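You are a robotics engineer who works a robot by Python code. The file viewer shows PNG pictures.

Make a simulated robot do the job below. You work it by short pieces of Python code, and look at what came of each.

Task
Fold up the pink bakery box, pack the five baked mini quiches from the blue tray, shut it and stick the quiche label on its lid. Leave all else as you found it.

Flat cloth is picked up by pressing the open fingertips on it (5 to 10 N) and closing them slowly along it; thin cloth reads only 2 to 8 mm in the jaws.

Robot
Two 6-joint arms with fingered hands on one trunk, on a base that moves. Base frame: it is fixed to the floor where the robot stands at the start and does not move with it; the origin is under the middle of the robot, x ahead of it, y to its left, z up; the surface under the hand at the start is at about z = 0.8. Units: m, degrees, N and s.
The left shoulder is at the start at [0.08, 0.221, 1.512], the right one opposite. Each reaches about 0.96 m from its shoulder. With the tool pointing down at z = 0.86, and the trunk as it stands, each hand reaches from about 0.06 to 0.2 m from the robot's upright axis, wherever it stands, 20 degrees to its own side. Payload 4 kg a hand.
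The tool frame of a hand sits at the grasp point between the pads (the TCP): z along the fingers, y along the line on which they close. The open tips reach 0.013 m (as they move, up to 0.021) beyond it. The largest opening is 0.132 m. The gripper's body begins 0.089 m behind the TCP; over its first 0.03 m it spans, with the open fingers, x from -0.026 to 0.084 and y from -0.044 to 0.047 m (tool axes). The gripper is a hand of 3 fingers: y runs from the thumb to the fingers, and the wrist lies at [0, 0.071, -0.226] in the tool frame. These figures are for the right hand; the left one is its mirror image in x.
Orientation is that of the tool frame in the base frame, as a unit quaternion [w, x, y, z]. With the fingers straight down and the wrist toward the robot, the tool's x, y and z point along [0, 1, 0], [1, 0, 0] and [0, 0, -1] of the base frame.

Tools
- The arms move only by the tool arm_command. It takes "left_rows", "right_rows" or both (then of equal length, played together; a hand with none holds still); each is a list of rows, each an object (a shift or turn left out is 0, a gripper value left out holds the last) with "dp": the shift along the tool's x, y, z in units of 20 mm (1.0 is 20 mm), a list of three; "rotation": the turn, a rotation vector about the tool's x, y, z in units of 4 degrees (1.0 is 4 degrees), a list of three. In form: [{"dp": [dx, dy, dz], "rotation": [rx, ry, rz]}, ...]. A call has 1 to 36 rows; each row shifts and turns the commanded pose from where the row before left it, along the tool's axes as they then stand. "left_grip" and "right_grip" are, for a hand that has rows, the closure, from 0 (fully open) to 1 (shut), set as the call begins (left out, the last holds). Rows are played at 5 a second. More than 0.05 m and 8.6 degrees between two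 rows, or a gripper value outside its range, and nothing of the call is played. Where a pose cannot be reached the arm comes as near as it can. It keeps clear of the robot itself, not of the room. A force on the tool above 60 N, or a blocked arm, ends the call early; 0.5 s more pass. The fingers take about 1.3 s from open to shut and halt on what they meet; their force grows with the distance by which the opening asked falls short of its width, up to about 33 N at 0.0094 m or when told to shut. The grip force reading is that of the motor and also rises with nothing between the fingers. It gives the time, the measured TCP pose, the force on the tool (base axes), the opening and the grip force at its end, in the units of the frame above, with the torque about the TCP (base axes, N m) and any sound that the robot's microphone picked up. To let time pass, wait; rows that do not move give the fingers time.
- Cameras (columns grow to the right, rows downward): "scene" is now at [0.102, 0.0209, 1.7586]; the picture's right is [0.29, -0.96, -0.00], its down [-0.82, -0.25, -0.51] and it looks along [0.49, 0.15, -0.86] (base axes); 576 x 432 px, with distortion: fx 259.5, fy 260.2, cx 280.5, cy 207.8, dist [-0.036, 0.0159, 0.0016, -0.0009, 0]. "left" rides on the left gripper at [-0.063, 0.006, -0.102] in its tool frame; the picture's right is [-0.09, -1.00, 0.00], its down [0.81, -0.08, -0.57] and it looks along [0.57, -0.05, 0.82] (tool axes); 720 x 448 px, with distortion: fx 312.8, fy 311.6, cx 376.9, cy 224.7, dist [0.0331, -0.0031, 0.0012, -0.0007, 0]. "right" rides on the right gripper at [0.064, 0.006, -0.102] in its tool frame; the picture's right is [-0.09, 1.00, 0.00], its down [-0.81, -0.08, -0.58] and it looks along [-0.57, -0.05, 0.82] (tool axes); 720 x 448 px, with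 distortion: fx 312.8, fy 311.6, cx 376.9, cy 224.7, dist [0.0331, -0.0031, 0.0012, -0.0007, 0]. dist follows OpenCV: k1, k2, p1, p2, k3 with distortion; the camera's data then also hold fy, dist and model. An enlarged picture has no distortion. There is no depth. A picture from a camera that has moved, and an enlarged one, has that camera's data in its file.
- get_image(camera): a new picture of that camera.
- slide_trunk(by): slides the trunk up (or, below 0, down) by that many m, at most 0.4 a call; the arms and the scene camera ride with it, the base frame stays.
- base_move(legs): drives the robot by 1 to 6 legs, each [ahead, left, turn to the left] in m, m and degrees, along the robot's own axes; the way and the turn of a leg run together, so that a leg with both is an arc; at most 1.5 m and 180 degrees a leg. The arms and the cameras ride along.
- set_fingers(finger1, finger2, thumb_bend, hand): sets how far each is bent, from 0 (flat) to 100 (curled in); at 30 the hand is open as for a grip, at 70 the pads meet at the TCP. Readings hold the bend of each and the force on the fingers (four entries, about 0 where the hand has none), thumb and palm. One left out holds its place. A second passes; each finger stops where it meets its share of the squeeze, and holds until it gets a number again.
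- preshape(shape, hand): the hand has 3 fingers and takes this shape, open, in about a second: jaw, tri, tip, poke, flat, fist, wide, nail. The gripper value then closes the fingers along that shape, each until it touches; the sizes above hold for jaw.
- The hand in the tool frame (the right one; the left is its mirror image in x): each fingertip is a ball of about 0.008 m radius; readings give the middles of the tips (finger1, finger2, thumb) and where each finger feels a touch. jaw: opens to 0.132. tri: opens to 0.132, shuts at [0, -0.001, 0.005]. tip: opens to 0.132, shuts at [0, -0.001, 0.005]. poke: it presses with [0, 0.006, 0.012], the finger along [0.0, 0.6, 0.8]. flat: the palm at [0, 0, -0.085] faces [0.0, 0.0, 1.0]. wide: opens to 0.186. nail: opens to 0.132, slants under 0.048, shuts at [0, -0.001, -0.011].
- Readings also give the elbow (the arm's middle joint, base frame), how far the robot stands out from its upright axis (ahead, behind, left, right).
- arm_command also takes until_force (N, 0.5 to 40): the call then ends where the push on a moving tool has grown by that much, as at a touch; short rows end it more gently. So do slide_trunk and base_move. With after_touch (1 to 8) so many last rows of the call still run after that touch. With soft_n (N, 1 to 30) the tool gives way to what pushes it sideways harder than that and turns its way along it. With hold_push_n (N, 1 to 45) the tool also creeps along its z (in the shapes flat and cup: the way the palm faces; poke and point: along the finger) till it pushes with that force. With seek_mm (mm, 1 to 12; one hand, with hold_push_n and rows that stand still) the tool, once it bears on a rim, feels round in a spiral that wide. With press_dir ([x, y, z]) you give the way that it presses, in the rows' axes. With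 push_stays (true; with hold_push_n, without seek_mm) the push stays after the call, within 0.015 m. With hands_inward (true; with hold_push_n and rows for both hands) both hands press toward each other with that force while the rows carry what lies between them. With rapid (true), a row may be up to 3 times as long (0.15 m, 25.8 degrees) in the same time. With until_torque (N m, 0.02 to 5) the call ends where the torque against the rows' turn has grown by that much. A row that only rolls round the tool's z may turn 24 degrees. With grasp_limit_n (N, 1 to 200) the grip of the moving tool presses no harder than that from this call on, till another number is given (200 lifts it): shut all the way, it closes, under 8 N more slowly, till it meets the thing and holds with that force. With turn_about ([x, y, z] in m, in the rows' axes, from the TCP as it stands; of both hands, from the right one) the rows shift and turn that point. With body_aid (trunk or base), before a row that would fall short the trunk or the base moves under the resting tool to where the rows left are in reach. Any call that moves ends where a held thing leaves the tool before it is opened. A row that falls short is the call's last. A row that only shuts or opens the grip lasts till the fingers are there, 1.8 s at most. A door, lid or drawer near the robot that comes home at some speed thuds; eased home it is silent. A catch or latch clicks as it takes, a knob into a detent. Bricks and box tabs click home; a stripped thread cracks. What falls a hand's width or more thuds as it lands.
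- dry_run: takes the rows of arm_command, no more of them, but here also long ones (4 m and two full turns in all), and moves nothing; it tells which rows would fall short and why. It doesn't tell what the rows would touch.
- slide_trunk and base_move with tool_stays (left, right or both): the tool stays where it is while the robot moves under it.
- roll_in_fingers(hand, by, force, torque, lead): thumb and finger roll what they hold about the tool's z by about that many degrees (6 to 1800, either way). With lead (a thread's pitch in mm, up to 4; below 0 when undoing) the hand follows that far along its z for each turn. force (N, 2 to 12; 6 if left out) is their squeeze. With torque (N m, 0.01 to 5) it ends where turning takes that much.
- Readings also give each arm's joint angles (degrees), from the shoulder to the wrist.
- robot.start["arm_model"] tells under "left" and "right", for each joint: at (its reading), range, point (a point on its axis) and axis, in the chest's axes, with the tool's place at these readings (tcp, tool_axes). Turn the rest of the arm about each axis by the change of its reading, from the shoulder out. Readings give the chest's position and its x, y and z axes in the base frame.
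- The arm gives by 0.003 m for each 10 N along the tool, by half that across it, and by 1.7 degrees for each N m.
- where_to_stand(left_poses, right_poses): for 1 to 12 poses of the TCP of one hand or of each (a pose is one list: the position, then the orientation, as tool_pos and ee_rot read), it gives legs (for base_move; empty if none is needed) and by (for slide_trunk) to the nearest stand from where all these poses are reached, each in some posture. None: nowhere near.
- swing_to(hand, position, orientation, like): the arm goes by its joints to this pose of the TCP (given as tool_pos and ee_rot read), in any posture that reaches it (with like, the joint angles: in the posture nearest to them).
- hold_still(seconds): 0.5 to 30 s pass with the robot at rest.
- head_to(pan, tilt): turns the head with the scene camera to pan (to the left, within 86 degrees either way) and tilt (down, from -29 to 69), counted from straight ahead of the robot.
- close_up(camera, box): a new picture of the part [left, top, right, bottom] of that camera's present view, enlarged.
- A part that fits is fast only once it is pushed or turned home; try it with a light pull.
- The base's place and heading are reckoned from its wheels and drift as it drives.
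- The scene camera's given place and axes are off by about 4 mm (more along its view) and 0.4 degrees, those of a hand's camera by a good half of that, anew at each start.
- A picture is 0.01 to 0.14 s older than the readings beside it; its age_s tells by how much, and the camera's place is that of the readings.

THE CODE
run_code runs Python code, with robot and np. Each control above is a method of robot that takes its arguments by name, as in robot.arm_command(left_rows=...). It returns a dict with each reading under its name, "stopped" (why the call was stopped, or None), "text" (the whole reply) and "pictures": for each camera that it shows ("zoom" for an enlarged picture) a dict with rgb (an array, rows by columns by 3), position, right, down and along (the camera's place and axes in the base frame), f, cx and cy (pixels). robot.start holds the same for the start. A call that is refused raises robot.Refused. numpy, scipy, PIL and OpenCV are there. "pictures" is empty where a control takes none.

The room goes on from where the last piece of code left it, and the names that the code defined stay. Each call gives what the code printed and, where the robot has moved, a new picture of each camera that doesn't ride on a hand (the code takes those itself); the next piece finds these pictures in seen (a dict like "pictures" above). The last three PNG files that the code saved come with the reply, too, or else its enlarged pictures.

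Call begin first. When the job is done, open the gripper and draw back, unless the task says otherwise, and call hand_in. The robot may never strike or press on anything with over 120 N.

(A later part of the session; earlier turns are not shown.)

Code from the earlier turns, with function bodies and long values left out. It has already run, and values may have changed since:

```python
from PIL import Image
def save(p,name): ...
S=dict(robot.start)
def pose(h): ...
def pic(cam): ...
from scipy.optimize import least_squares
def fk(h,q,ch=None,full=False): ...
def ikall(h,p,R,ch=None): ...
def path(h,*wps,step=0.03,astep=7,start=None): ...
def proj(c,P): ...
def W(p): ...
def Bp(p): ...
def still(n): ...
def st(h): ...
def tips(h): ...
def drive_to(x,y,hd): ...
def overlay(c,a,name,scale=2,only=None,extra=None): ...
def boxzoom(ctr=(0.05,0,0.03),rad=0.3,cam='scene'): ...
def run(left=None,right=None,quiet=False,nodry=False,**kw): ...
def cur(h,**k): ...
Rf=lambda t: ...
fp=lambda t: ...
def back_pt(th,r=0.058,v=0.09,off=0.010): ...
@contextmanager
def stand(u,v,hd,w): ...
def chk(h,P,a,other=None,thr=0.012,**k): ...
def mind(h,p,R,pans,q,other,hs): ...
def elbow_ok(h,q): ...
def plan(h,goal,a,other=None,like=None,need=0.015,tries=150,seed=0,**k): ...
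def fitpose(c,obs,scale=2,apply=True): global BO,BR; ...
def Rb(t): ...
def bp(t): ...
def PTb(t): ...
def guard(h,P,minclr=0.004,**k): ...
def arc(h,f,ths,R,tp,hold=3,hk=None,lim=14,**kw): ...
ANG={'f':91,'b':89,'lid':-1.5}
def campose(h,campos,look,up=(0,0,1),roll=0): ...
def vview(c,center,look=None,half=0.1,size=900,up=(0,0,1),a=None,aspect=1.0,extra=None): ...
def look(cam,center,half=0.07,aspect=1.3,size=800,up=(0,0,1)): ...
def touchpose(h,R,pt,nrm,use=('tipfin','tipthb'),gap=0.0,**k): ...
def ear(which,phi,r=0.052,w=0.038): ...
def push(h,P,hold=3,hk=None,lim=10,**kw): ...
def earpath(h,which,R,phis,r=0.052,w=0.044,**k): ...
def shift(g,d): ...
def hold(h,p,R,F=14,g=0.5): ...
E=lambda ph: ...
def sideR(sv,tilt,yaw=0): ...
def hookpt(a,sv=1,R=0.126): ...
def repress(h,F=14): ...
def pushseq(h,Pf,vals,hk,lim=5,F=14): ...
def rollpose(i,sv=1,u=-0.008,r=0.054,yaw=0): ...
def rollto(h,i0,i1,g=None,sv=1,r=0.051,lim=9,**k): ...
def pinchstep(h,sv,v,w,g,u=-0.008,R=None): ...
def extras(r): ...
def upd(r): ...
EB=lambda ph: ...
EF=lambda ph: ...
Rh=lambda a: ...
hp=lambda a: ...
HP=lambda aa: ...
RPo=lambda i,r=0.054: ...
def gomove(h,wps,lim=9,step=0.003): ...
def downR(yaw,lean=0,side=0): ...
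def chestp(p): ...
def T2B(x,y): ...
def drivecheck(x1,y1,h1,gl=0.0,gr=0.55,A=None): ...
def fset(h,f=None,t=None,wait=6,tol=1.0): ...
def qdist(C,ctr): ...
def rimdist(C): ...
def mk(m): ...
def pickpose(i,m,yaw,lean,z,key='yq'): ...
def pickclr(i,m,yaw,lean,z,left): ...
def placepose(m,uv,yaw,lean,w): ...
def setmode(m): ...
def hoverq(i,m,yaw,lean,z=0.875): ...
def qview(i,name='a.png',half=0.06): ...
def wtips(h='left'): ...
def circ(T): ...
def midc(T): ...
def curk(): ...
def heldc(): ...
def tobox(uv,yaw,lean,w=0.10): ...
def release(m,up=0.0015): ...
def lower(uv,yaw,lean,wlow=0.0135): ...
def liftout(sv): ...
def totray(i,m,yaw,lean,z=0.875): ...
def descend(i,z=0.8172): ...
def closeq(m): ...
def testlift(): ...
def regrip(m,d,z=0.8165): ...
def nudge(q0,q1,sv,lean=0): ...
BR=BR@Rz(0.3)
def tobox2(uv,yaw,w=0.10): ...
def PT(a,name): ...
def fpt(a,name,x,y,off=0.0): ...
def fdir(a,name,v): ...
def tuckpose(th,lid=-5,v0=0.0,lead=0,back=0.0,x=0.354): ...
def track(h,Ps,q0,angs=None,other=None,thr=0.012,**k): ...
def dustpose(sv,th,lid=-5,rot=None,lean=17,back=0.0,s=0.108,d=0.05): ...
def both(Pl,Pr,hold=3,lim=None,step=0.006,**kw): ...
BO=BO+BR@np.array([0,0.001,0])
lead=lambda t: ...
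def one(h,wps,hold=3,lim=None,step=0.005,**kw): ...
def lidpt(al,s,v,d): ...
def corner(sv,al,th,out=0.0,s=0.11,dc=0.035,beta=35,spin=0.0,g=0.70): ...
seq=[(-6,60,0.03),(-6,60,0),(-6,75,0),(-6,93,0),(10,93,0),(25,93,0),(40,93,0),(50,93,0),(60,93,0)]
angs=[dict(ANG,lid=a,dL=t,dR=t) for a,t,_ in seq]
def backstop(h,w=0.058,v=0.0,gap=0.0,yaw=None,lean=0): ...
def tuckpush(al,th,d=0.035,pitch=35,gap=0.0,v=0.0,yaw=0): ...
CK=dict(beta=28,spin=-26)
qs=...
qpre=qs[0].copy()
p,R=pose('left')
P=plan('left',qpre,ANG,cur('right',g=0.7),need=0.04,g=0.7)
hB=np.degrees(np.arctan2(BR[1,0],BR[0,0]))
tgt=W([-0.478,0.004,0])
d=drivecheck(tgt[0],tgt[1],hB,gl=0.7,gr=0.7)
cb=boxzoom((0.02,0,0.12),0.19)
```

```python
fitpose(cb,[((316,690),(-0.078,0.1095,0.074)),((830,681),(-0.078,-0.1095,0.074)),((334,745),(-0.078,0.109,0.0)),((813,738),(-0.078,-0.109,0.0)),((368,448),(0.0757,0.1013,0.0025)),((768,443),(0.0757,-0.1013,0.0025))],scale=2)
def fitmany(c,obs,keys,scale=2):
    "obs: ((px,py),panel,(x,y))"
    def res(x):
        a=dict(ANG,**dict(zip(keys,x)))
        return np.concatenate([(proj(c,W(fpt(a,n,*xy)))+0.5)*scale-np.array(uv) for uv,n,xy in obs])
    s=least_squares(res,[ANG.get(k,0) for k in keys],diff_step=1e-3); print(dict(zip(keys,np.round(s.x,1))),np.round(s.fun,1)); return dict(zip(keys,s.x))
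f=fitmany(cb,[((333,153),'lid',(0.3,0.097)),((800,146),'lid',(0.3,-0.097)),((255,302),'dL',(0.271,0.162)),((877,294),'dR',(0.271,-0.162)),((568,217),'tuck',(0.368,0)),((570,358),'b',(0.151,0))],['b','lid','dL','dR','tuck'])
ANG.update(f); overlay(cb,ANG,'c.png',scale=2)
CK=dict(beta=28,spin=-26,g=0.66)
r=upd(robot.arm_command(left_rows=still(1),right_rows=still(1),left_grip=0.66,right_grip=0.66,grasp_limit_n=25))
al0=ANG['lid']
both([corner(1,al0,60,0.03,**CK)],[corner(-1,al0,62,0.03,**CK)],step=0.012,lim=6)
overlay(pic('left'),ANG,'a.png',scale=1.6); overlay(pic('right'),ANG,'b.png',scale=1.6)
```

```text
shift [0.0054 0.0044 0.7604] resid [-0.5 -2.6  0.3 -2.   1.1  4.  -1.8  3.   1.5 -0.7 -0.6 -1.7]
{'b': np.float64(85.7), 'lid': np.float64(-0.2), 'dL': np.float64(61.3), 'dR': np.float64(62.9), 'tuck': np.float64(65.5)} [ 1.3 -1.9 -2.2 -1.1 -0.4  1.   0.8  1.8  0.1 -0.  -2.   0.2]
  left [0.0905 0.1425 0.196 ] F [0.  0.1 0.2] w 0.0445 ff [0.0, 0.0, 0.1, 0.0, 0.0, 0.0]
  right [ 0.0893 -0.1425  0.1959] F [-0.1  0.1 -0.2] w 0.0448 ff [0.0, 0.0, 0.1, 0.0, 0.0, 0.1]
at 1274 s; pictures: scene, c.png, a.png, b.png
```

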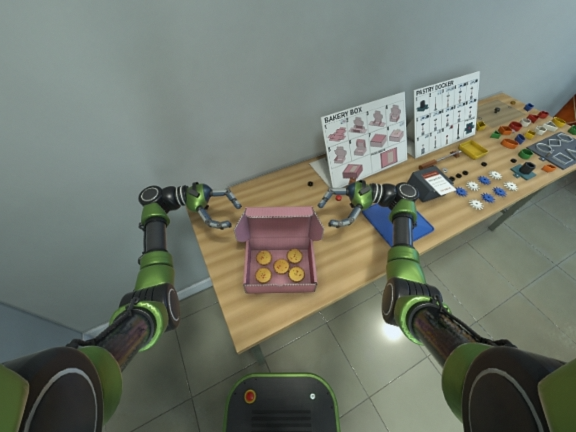

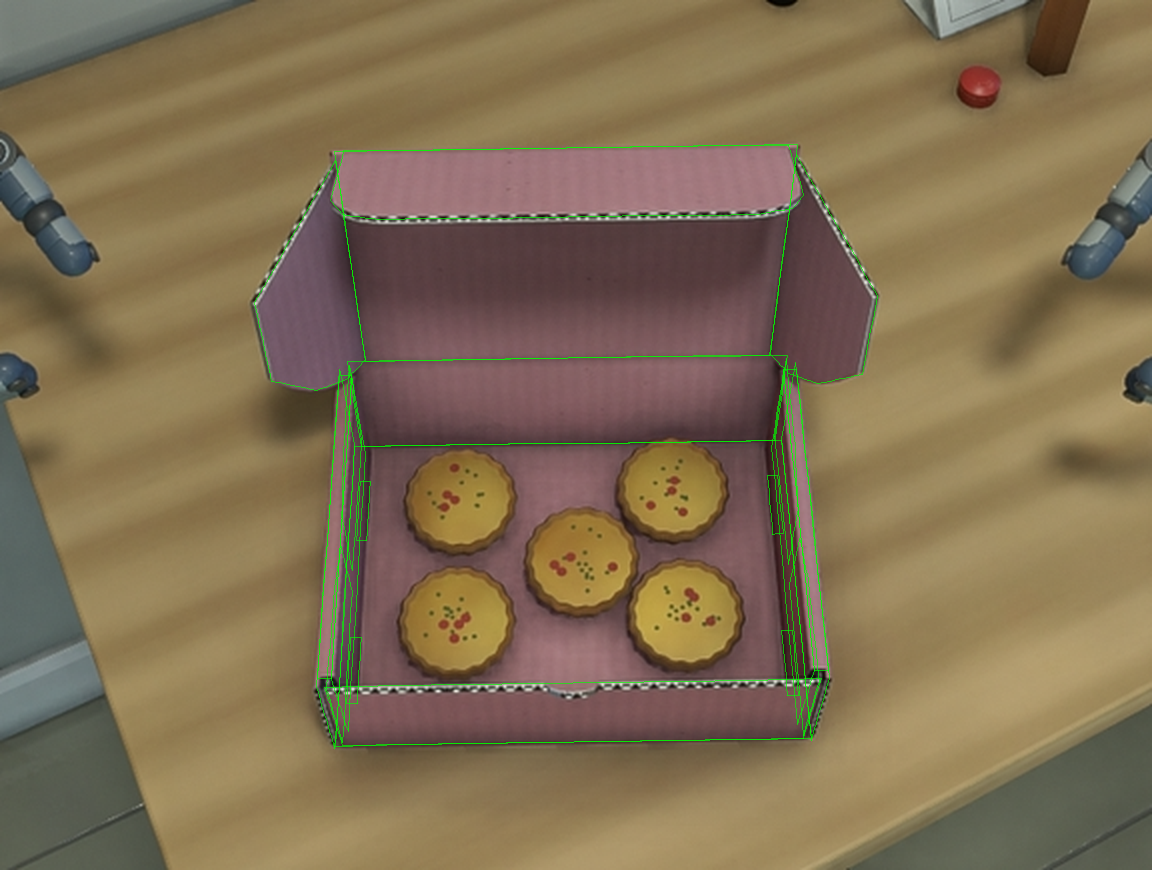

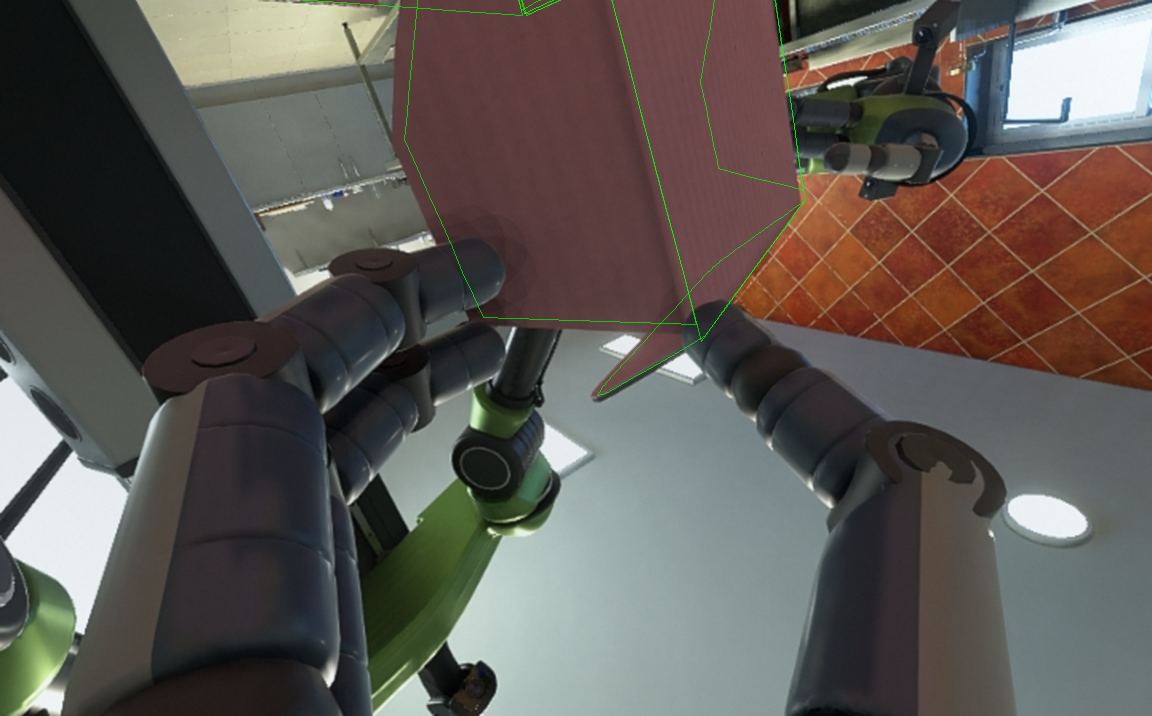

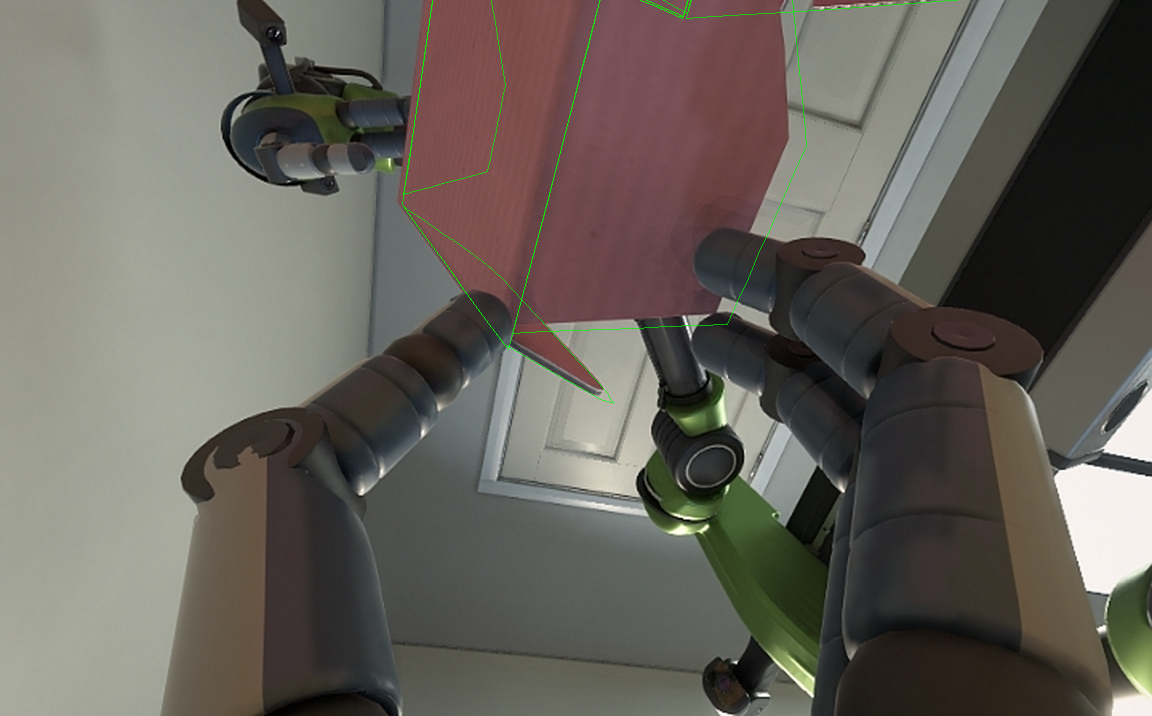

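```python
cl,cr=pic('left'),pic('right')
def fitshift(obs,apply=True):
    global BO
    def res(x): return np.concatenate([(proj(c,W(fpt(ANG,n,*xy)+np.array(x)))+0.5)*1.6-np.array(uv) for c,uv,n,xy in obs])
    s=least_squares(res,[0,0,0],x_scale=0.01); print(s.x,np.round(s.fun,1))
    if apply: BO=BO+BR@np.array([s.x[0],s.x[1],0])
fitshift([(cl,(393,140),'dL',(0.216,0.162)),(cl,(472,325),'dL',(0.271,0.162)),(cr,(789,138),'dR',(0.216,-0.162)),(cr,(718,313),'dR',(0.271,-0.162)),(cl,(803,207),'lid',(0.3,-0.097)),(cr,(399,203),'lid',(0.3,0.097))])
ts=[(60,0.012),(60,0.0),(70,0),(80,0),(88,0),(95,0)]
both([corner(1,al0,t,o,**CK) for t,o in ts],[corner(-1,al0,t,o,**CK) for t,o in ts],step=0.003,lim=12)
A=dict(ANG,dL=93,dR=93); print(tips('left'),tips('right'))
overlay(pic('left'),A,'a.png',scale=1.6); overlay(pic('right'),A,'b.png',scale=1.6)
cb=boxzoom((0.02,0,0.12),0.19); overlay(cb,A,'c.png',scale=2)
```

```text
[ 0.0008  0.0056 -0.0005] [-3.2  0.2  0.9 -1.2  1.4  2.8 -2.5  2.7  2.3 -5.8  0.2 -1.6]
  left [0.083  0.0934 0.1985] F [-0.2  2.2 -0.4] w 0.0453 ff [1.0, 1.4, 0.0, 0.0, 0.0, 0.0]
  right [ 0.0832 -0.093   0.1985] F [ 0.3 -2.6  0.2] w 0.0446 ff [2.5, 0.0, 0.1, 0.0, 0.1, 0.0]
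[[0.0602 0.1032 0.1765]
 [0.0518 0.1029 0.199 ]
 [0.1063 0.0745 0.2072]] [[ 0.0599 -0.1033  0.1769]
 [ 0.0516 -0.1026  0.1996]
 [ 0.1079 -0.0749  0.2077]]
at 1280 s; pictures: scene, a.png, b.png, c.png
```

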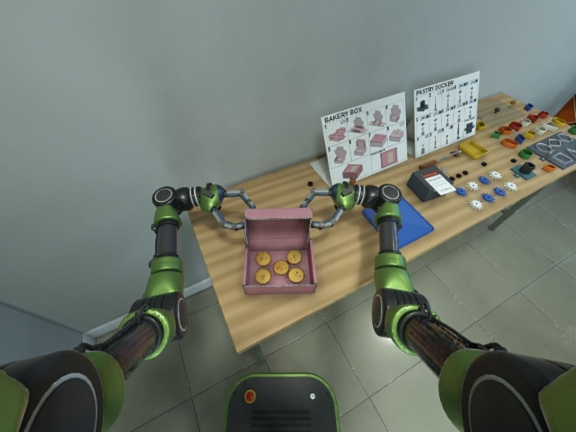

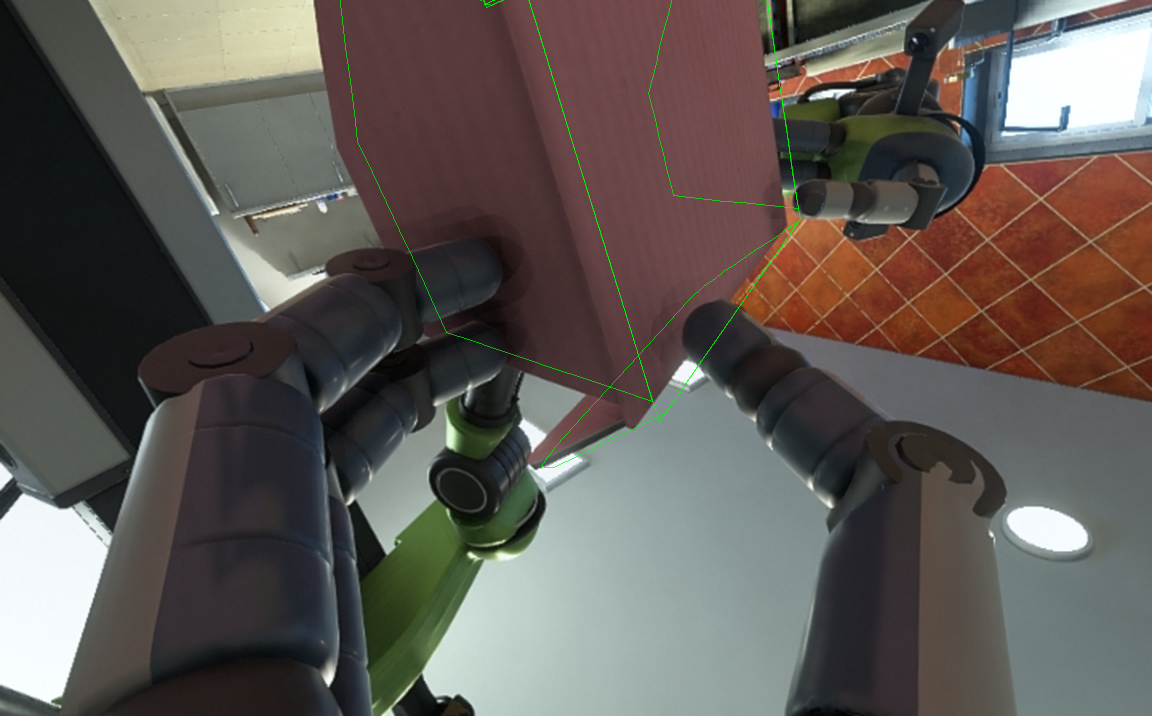

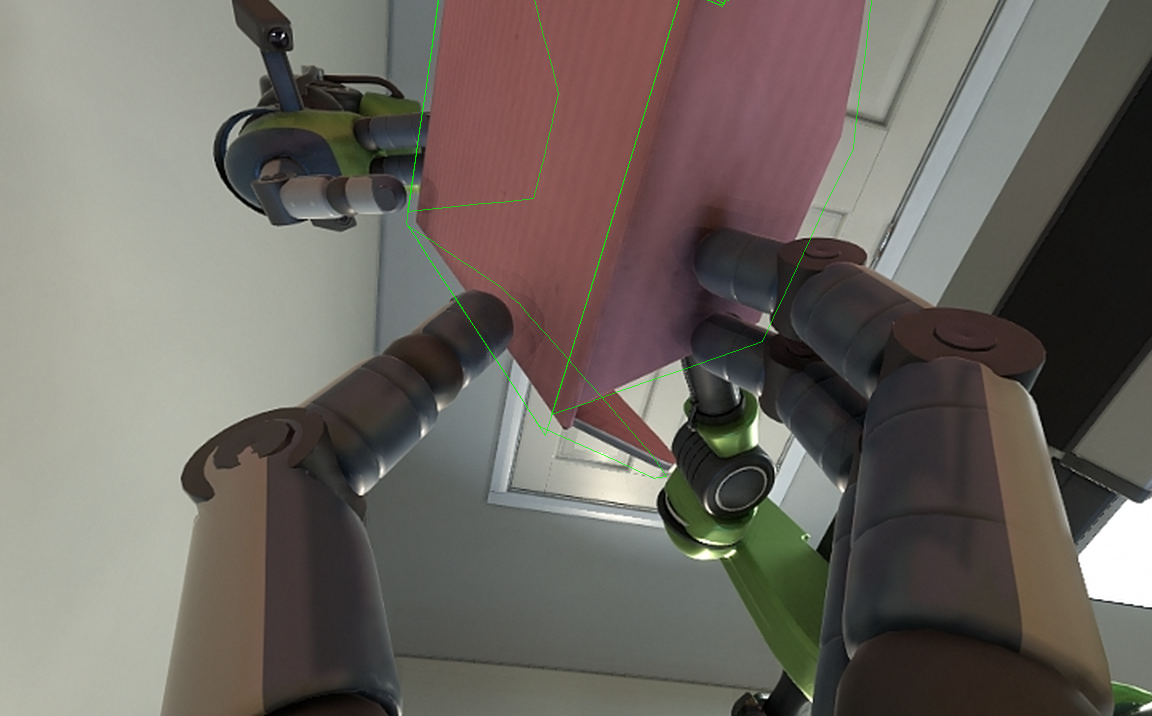

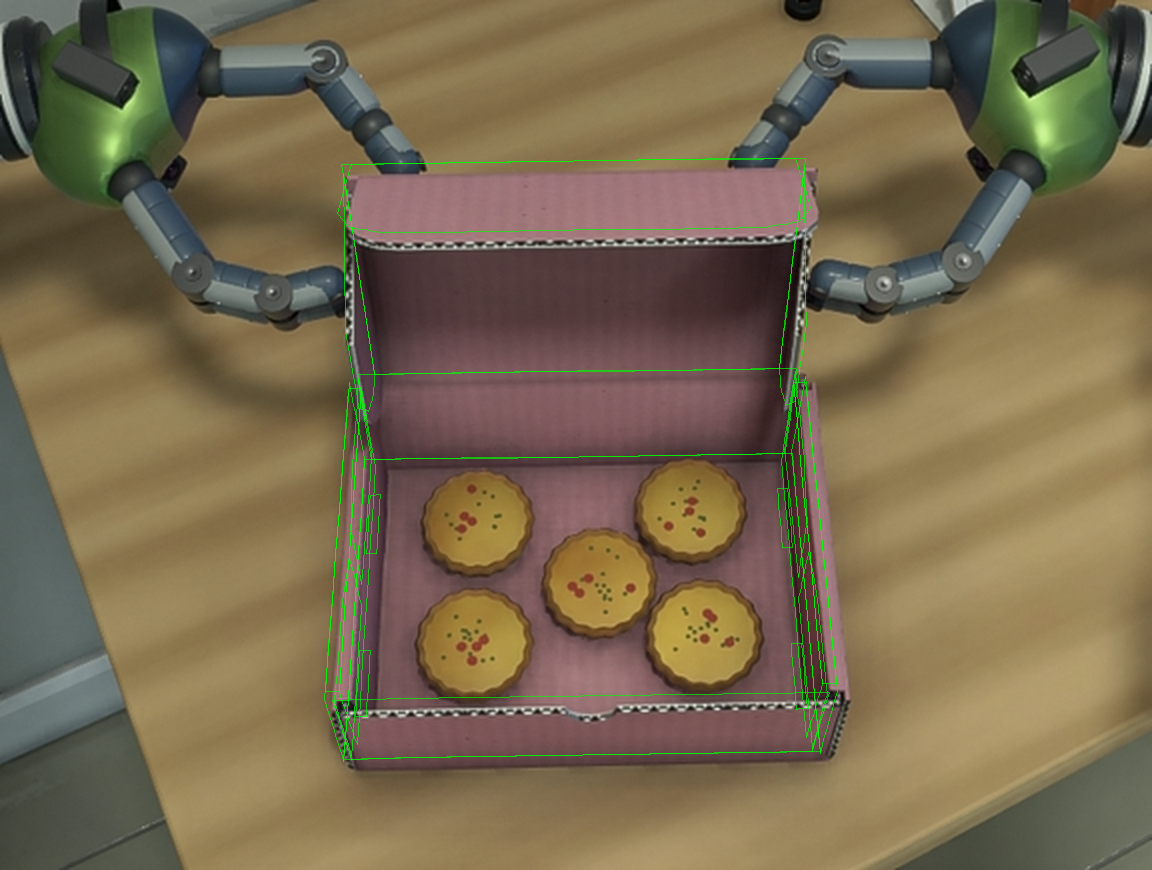

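```python
def lidgo(als,th=96,lim=10):
    both([corner(1,a,th,0,**CK) for a in als],[corner(-1,a,th,0,**CK) for a in als],step=0.004,lim=lim)
lidgo([5,10,15,20,25])
cb=boxzoom((0.0,0,0.1),0.17); overlay(cb,dict(ANG,lid=25,dL=93,dR=93),'a.png',scale=2)
lidgo([30,35,40])
cb=boxzoom((0.0,0,0.1),0.17); overlay(cb,dict(ANG,lid=40,dL=93,dR=93),'b.png',scale=2)
save(pic('left'),'c.png')
```

```text
left [0.0278 0.0931 0.1843] F [-0.   1.9  1.1] w 0.044 ff [2.1, 0.0, 0.1, 0.0, 0.1, 0.0]
  right [ 0.0287 -0.0928  0.1848] F [ 0.7 -1.   1. ] w 0.0453 ff [1.6, 0.0, 0.1, 0.1, 1.2, 0.0]
  left [0.0038 0.0931 0.1705] F [-0.1  2.   1.1] w 0.0445 ff [2.1, 0.0, 0.0, 0.0, 0.6, 0.1]
  right [ 0.0026 -0.0923  0.1694] F [-0.3 -1.8  1.8] w 0.0449 ff [2.0, 0.0, 0.1, 0.1, 1.1, 0.1]
at 1287 s; pictures: scene, a.png, b.png, c.png
```

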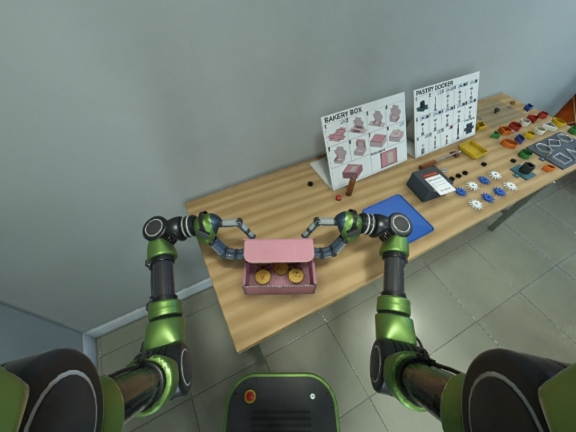

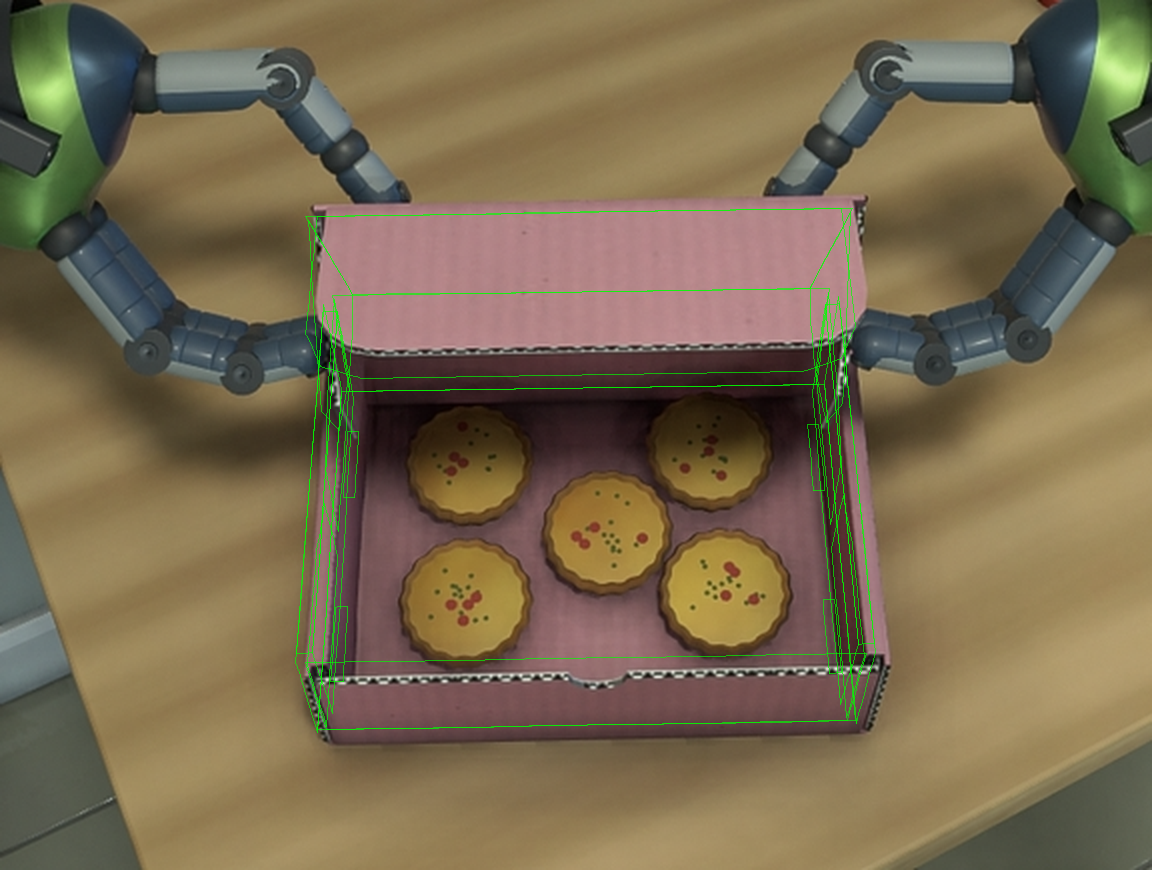

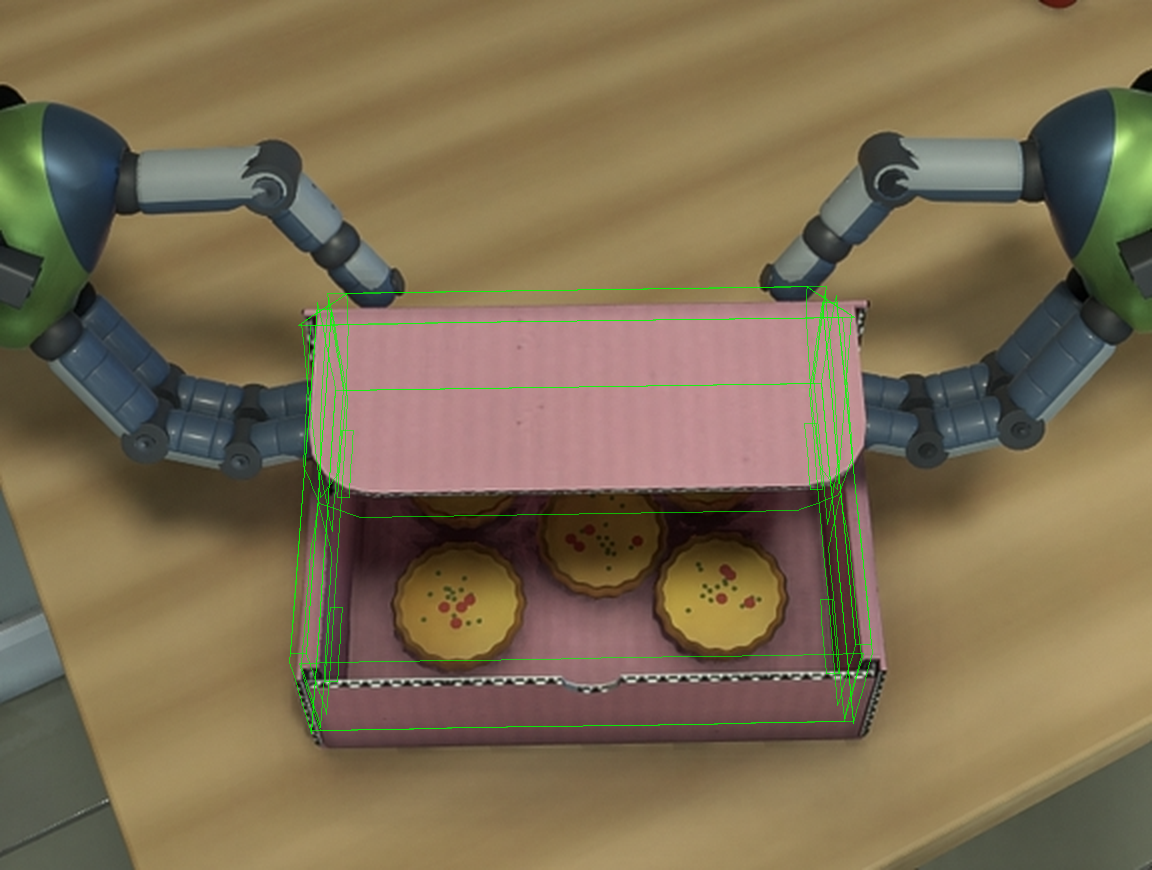

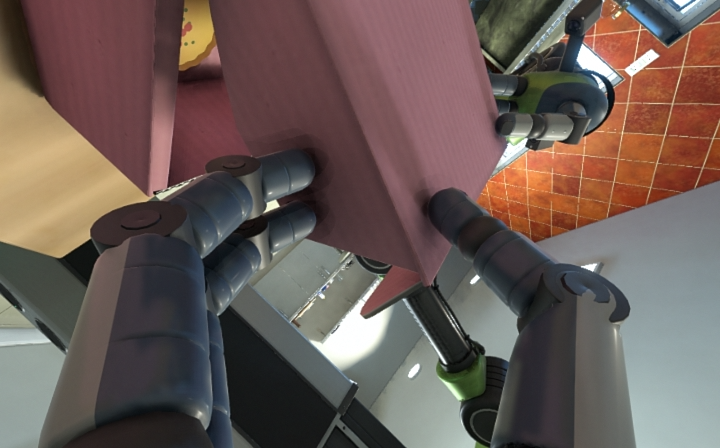

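```python
lidgo([45,50,55])
save(pic('left'),'a.png')
lidgo([60,65])
cb=boxzoom((0.0,0,0.1),0.17); overlay(cb,dict(ANG,lid=58,dL=93,dR=93),'b.png',scale=2)
c=np.hstack([pic('left')['rgb'],pic('right')['rgb']]); Image.fromarray(c).save('c.png')
```

```text
left [-0.0175  0.0936  0.1416] F [0.3 1.5 0.7] w 0.0448 ff [1.8, 0.0, 0.1, 0.1, 0.3, 0.0]
  right [-0.0196 -0.0919  0.1432] F [-0.6 -2.   1.1] w 0.0455 ff [1.9, 0.0, 0.0, 0.1, 0.9, 0.1]
  left [-0.0293  0.0919  0.1257] F [-0.3  2.   0.8] w 0.0451 ff [1.8, 0.0, 0.0, 0.0, 0.7, 0.0]
  right [-0.0261 -0.0951  0.1246] F [ 0.1 -0.8  1.3] w 0.0448 ff [1.6, 0.0, 0.1, 0.0, 0.8, 0.0]
at 1292 s; pictures: scene, a.png, b.png, c.png
```

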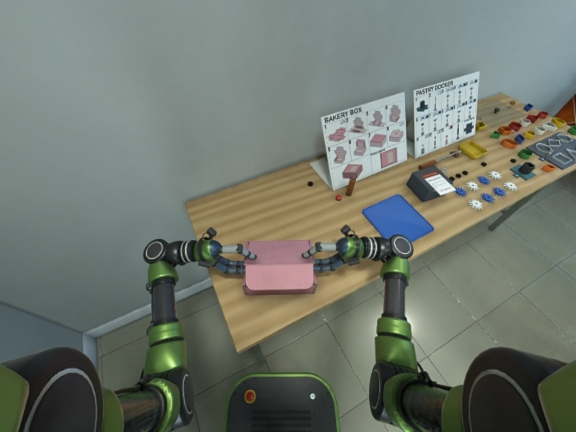

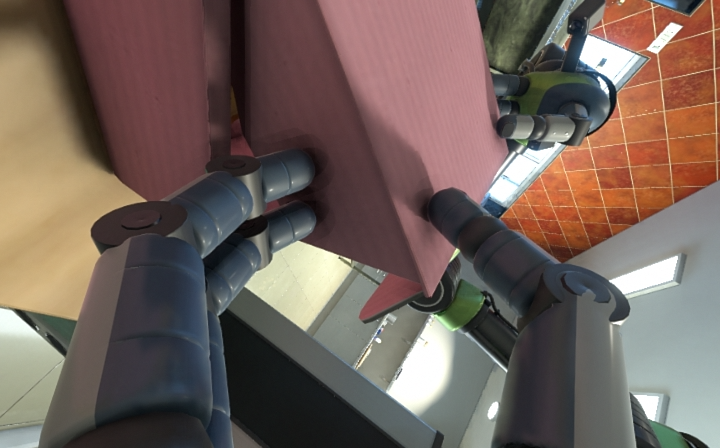

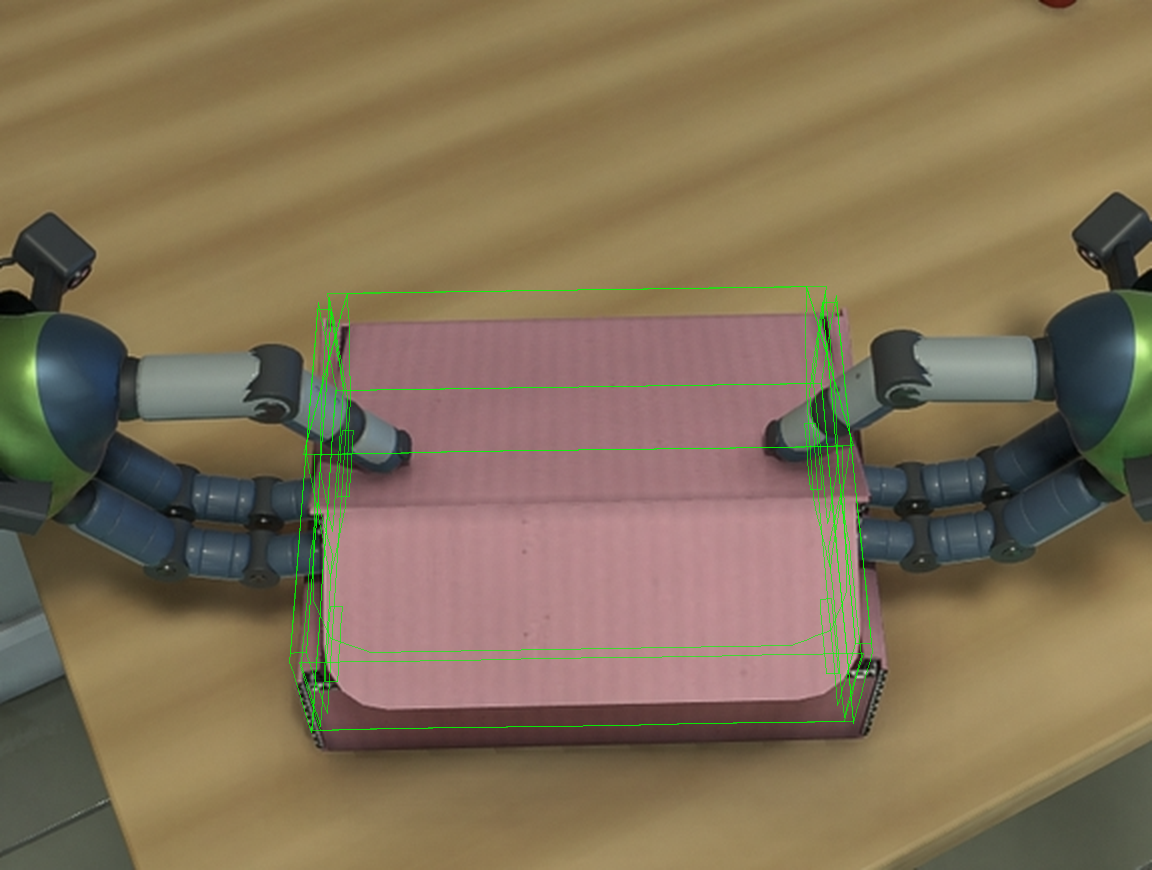

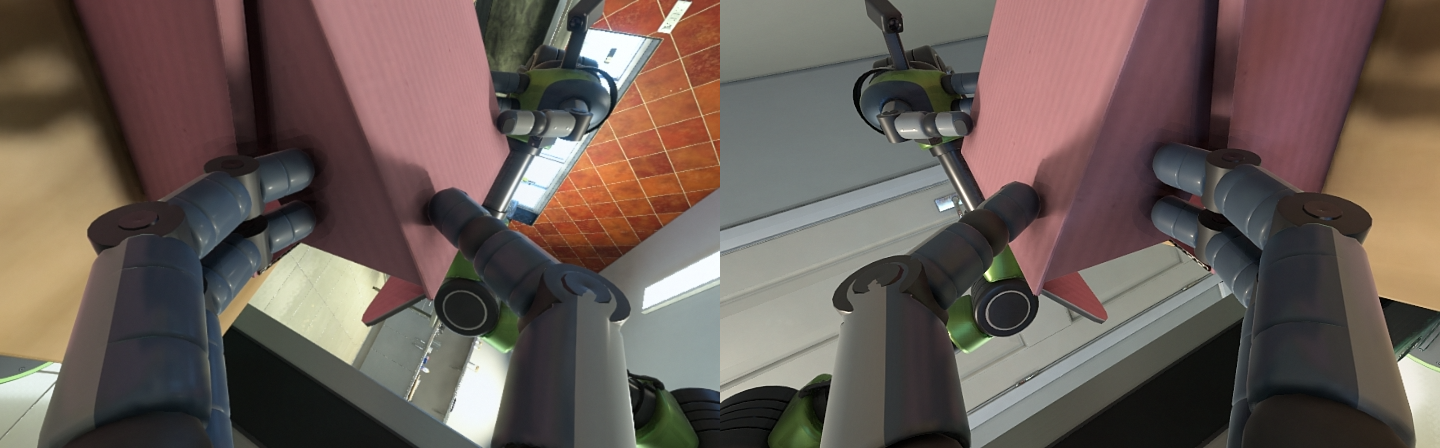

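```python
pl,Rl=pose('left'); pr,Rr=pose('right')
both([(pl+BR@np.array([0,0.007,0]),Rl)],[(pr+BR@np.array([0,-0.007,0]),Rr)],step=0.002,lim=6)
pr,Rr=pose('right')
one('right',[(pr+BR@np.array([0.003,-0.012,0.006]),Rr),(pr+BR@np.array([0.005,-0.05,0.015]),Rr),(pr+BR@np.array([0.0,-0.12,0.06]),Rr)],lim=5,step=0.008)
cb=boxzoom((0.0,0,0.08),0.16); overlay(cb,dict(ANG,lid=58,dL=88,dR=88),'b.png',scale=2)
overlay(pic('right'),dict(ANG,lid=58,dL=88,dR=88),'a.png',scale=1.6)
```

```text
left [-0.0297  0.0976  0.1244] F [ 0.4 -0.3  0.4] w 0.0445 ff [0.0, 0.1, 0.0, 0.0, 0.3, 0.1]
  right [-0.0285 -0.1028  0.1233] F [0.7 0.5 1. ] w 0.0451 ff [0.0, 0.0, 0.1, 0.0, 0.8, 0.1]
Traceback (most recent call last):
  File "code199", line 5, in <module>
    one('right',[(pr+BR@np.array([0.003,-0.012,0.006]),Rr),(pr+BR@np.array([0.005,-0.05,0.015]),Rr),(pr+BR@np.array([0.0,-0.12,0.06]),Rr)],lim=5,step=0.008)
    ~~~^^^^^^^^^^^^^^^^^^^^^^^^^^^^^^^^^^^^^^^^^^^^^^^^^^^^^^^^^^^^^^^^^^^^^^^^^^^^^^^^^^^^^^^^^^^^^^^^^^^^^^^^^^^^^^^^^^^^^^^^^^^^^^^^^^^^^^^^^^^^^^^^^^^^^
  File "code186", line 10, in one
    r=run(**{h:P+[P[-1]]*hold},quiet=True,**kw)
  File "code40", line 17, in run
    if 'fall short' in t: raise Short(t)
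                          ^^^^^^^^^^^^^^
Short: right hand would fall short: row 17 (row 17: joint 5 at its end (1 is at the shoulder); short by 0.009 m and 0.0 degrees; the last pose is in reach with the trunk moved by -0.05 m; with body_aid the robot looks for a place from which the rows are in reach)
right fingertips at the last pose, as now bent (base frame): [[0.499, 0.397, 0.954], [0.476, 0.403, 0.955], [0.499, 0.425, 1.01]]
at 1294 s; pictures: scene
```

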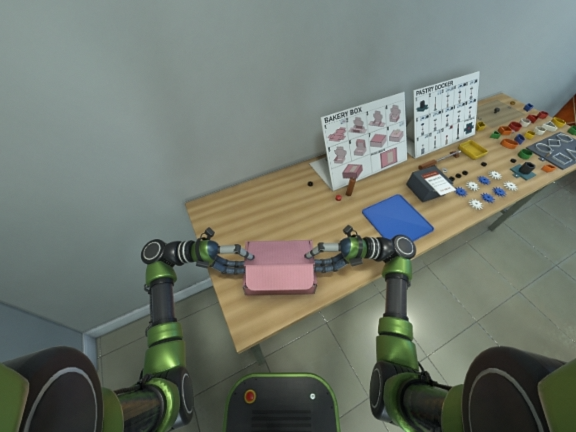

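```python
pr,Rr=pose('right')
one('right',[(pr+BR@np.array([0.003,-0.012,0.006]),Rr),(pr+BR@np.array([0.005,-0.07,0.02]),Rr)],lim=5,step=0.008)
cb=boxzoom((0.0,0,0.08),0.16); overlay(cb,dict(ANG,lid=58,dL=88,dR=88),'b.png',scale=2)
overlay(pic('right'),dict(ANG,lid=58,dL=88,dR=88),'a.png',scale=1.6); st('right')
```

```text
left [-0.0297  0.0975  0.1245] F [ 0.5 -0.  -0.7] w 0.0453 ff [0.0, 0.1, 0.0, 0.0, 0.5, 0.1]
  right [-0.0235 -0.1698  0.1444] F [0.1 0.1 0.3] w 0.0435 ff [0.0, 0.0, 0.2, 0.1, 0.0, 0.0]
right B [-0.0235 -0.1698  0.1444] z [-0.0267  0.8833 -0.468 ] y [-0.0508 -0.4687 -0.8819] F [-0.2218  0.0284 -0.6   ] w 0.0435 J [24.3, 6.2, 0.0, 89.7, 105.6, -112.6, 105.0] ff [0.0, 0.0, 0.2, 0.1, 0.0, 0.0]
at 1298 s; pictures: scene, b.png, a.png
```

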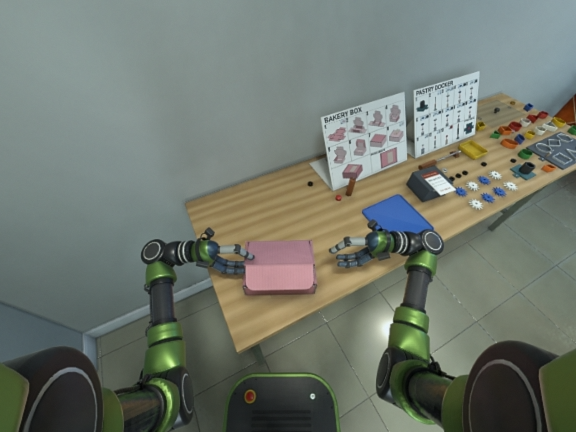

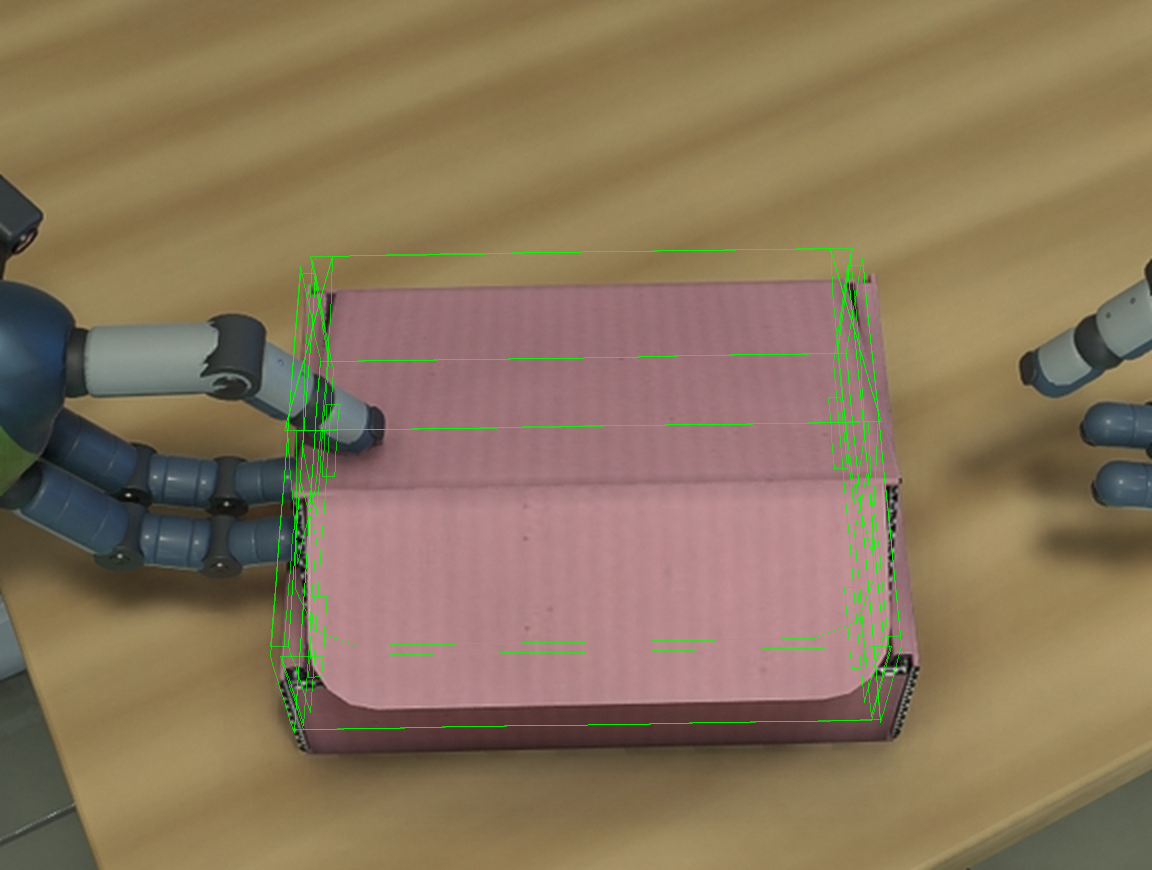

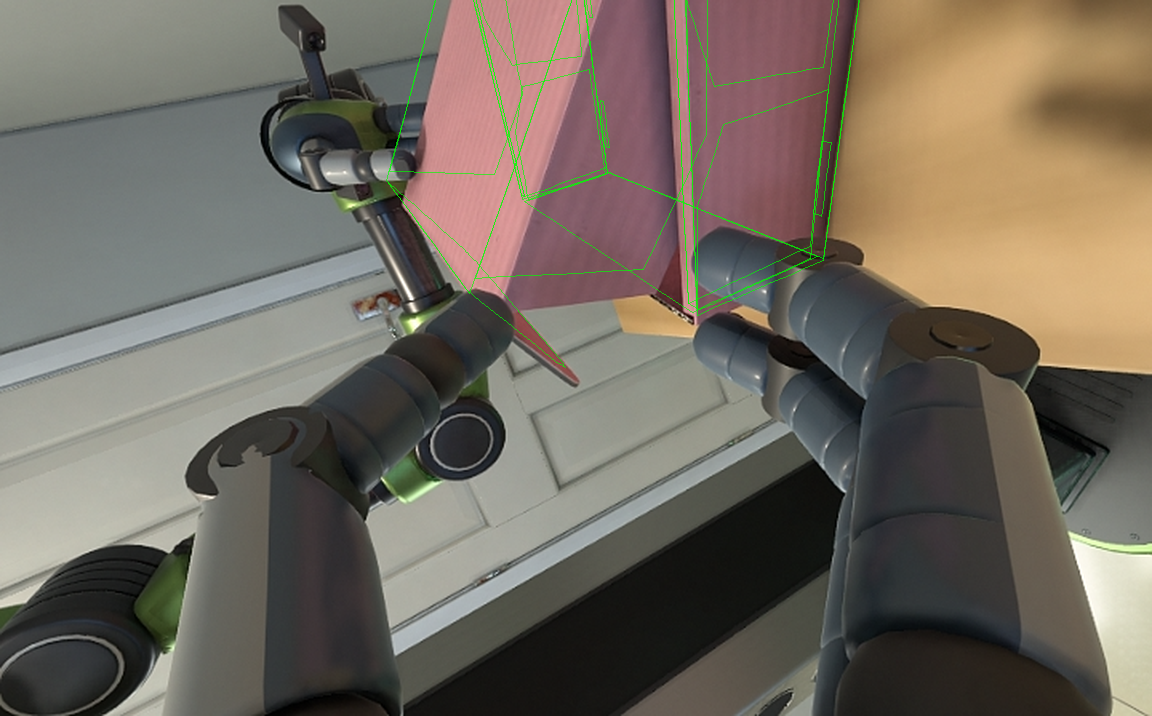

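```python
fitpose(cb,[((281,675),(-0.077,0.110,0.075)),((919,663),(-0.077,-0.110,0.075)),((303,752),(-0.078,0.109,0.0)),((896,738),(-0.078,-0.109,0.0)),((311,283),(0.078,0.110,0.075)),((876,275),(0.078,-0.110,0.075))],scale=2)
ANG.update(lid=58,dL=88,dR=88)
f=fitmany(cb,[((297,497),'lid',(0.3,0.097)),((900,484),'lid',(0.3,-0.097)),((600,705),'tuck',(0.368,0)),((590,287),'b',(0.151,0))],['b','lid','tuck'])
ANG.update(f); overlay(cb,ANG,'b.png',scale=2)
cr=pic('right'); overlay(cr,ANG,'a.png',scale=1.6); overlay(pic('left'),ANG,'c.png',scale=1.6)
print(tips('left'))
```

```text
shift [-0.0071 -0.0045  0.1273] resid [-1.5 -1.2  1.  -1.2  2.7  0.8 -1.   3.6 -2.8 -0.6  1.6 -2. ]
{'b': np.float64(92.4), 'lid': np.float64(54.1), 'tuck': np.float64(68.5)} [-0.8 -1.1 -0.7  1.2  1.6 -0.1  3.5 -0.1]
[[-0.0119  0.1114  0.0956]
 [-0.0358  0.1115  0.0963]
 [-0.0209  0.0838  0.1511]]
at 1298 s; pictures: b.png, a.png, c.png
```

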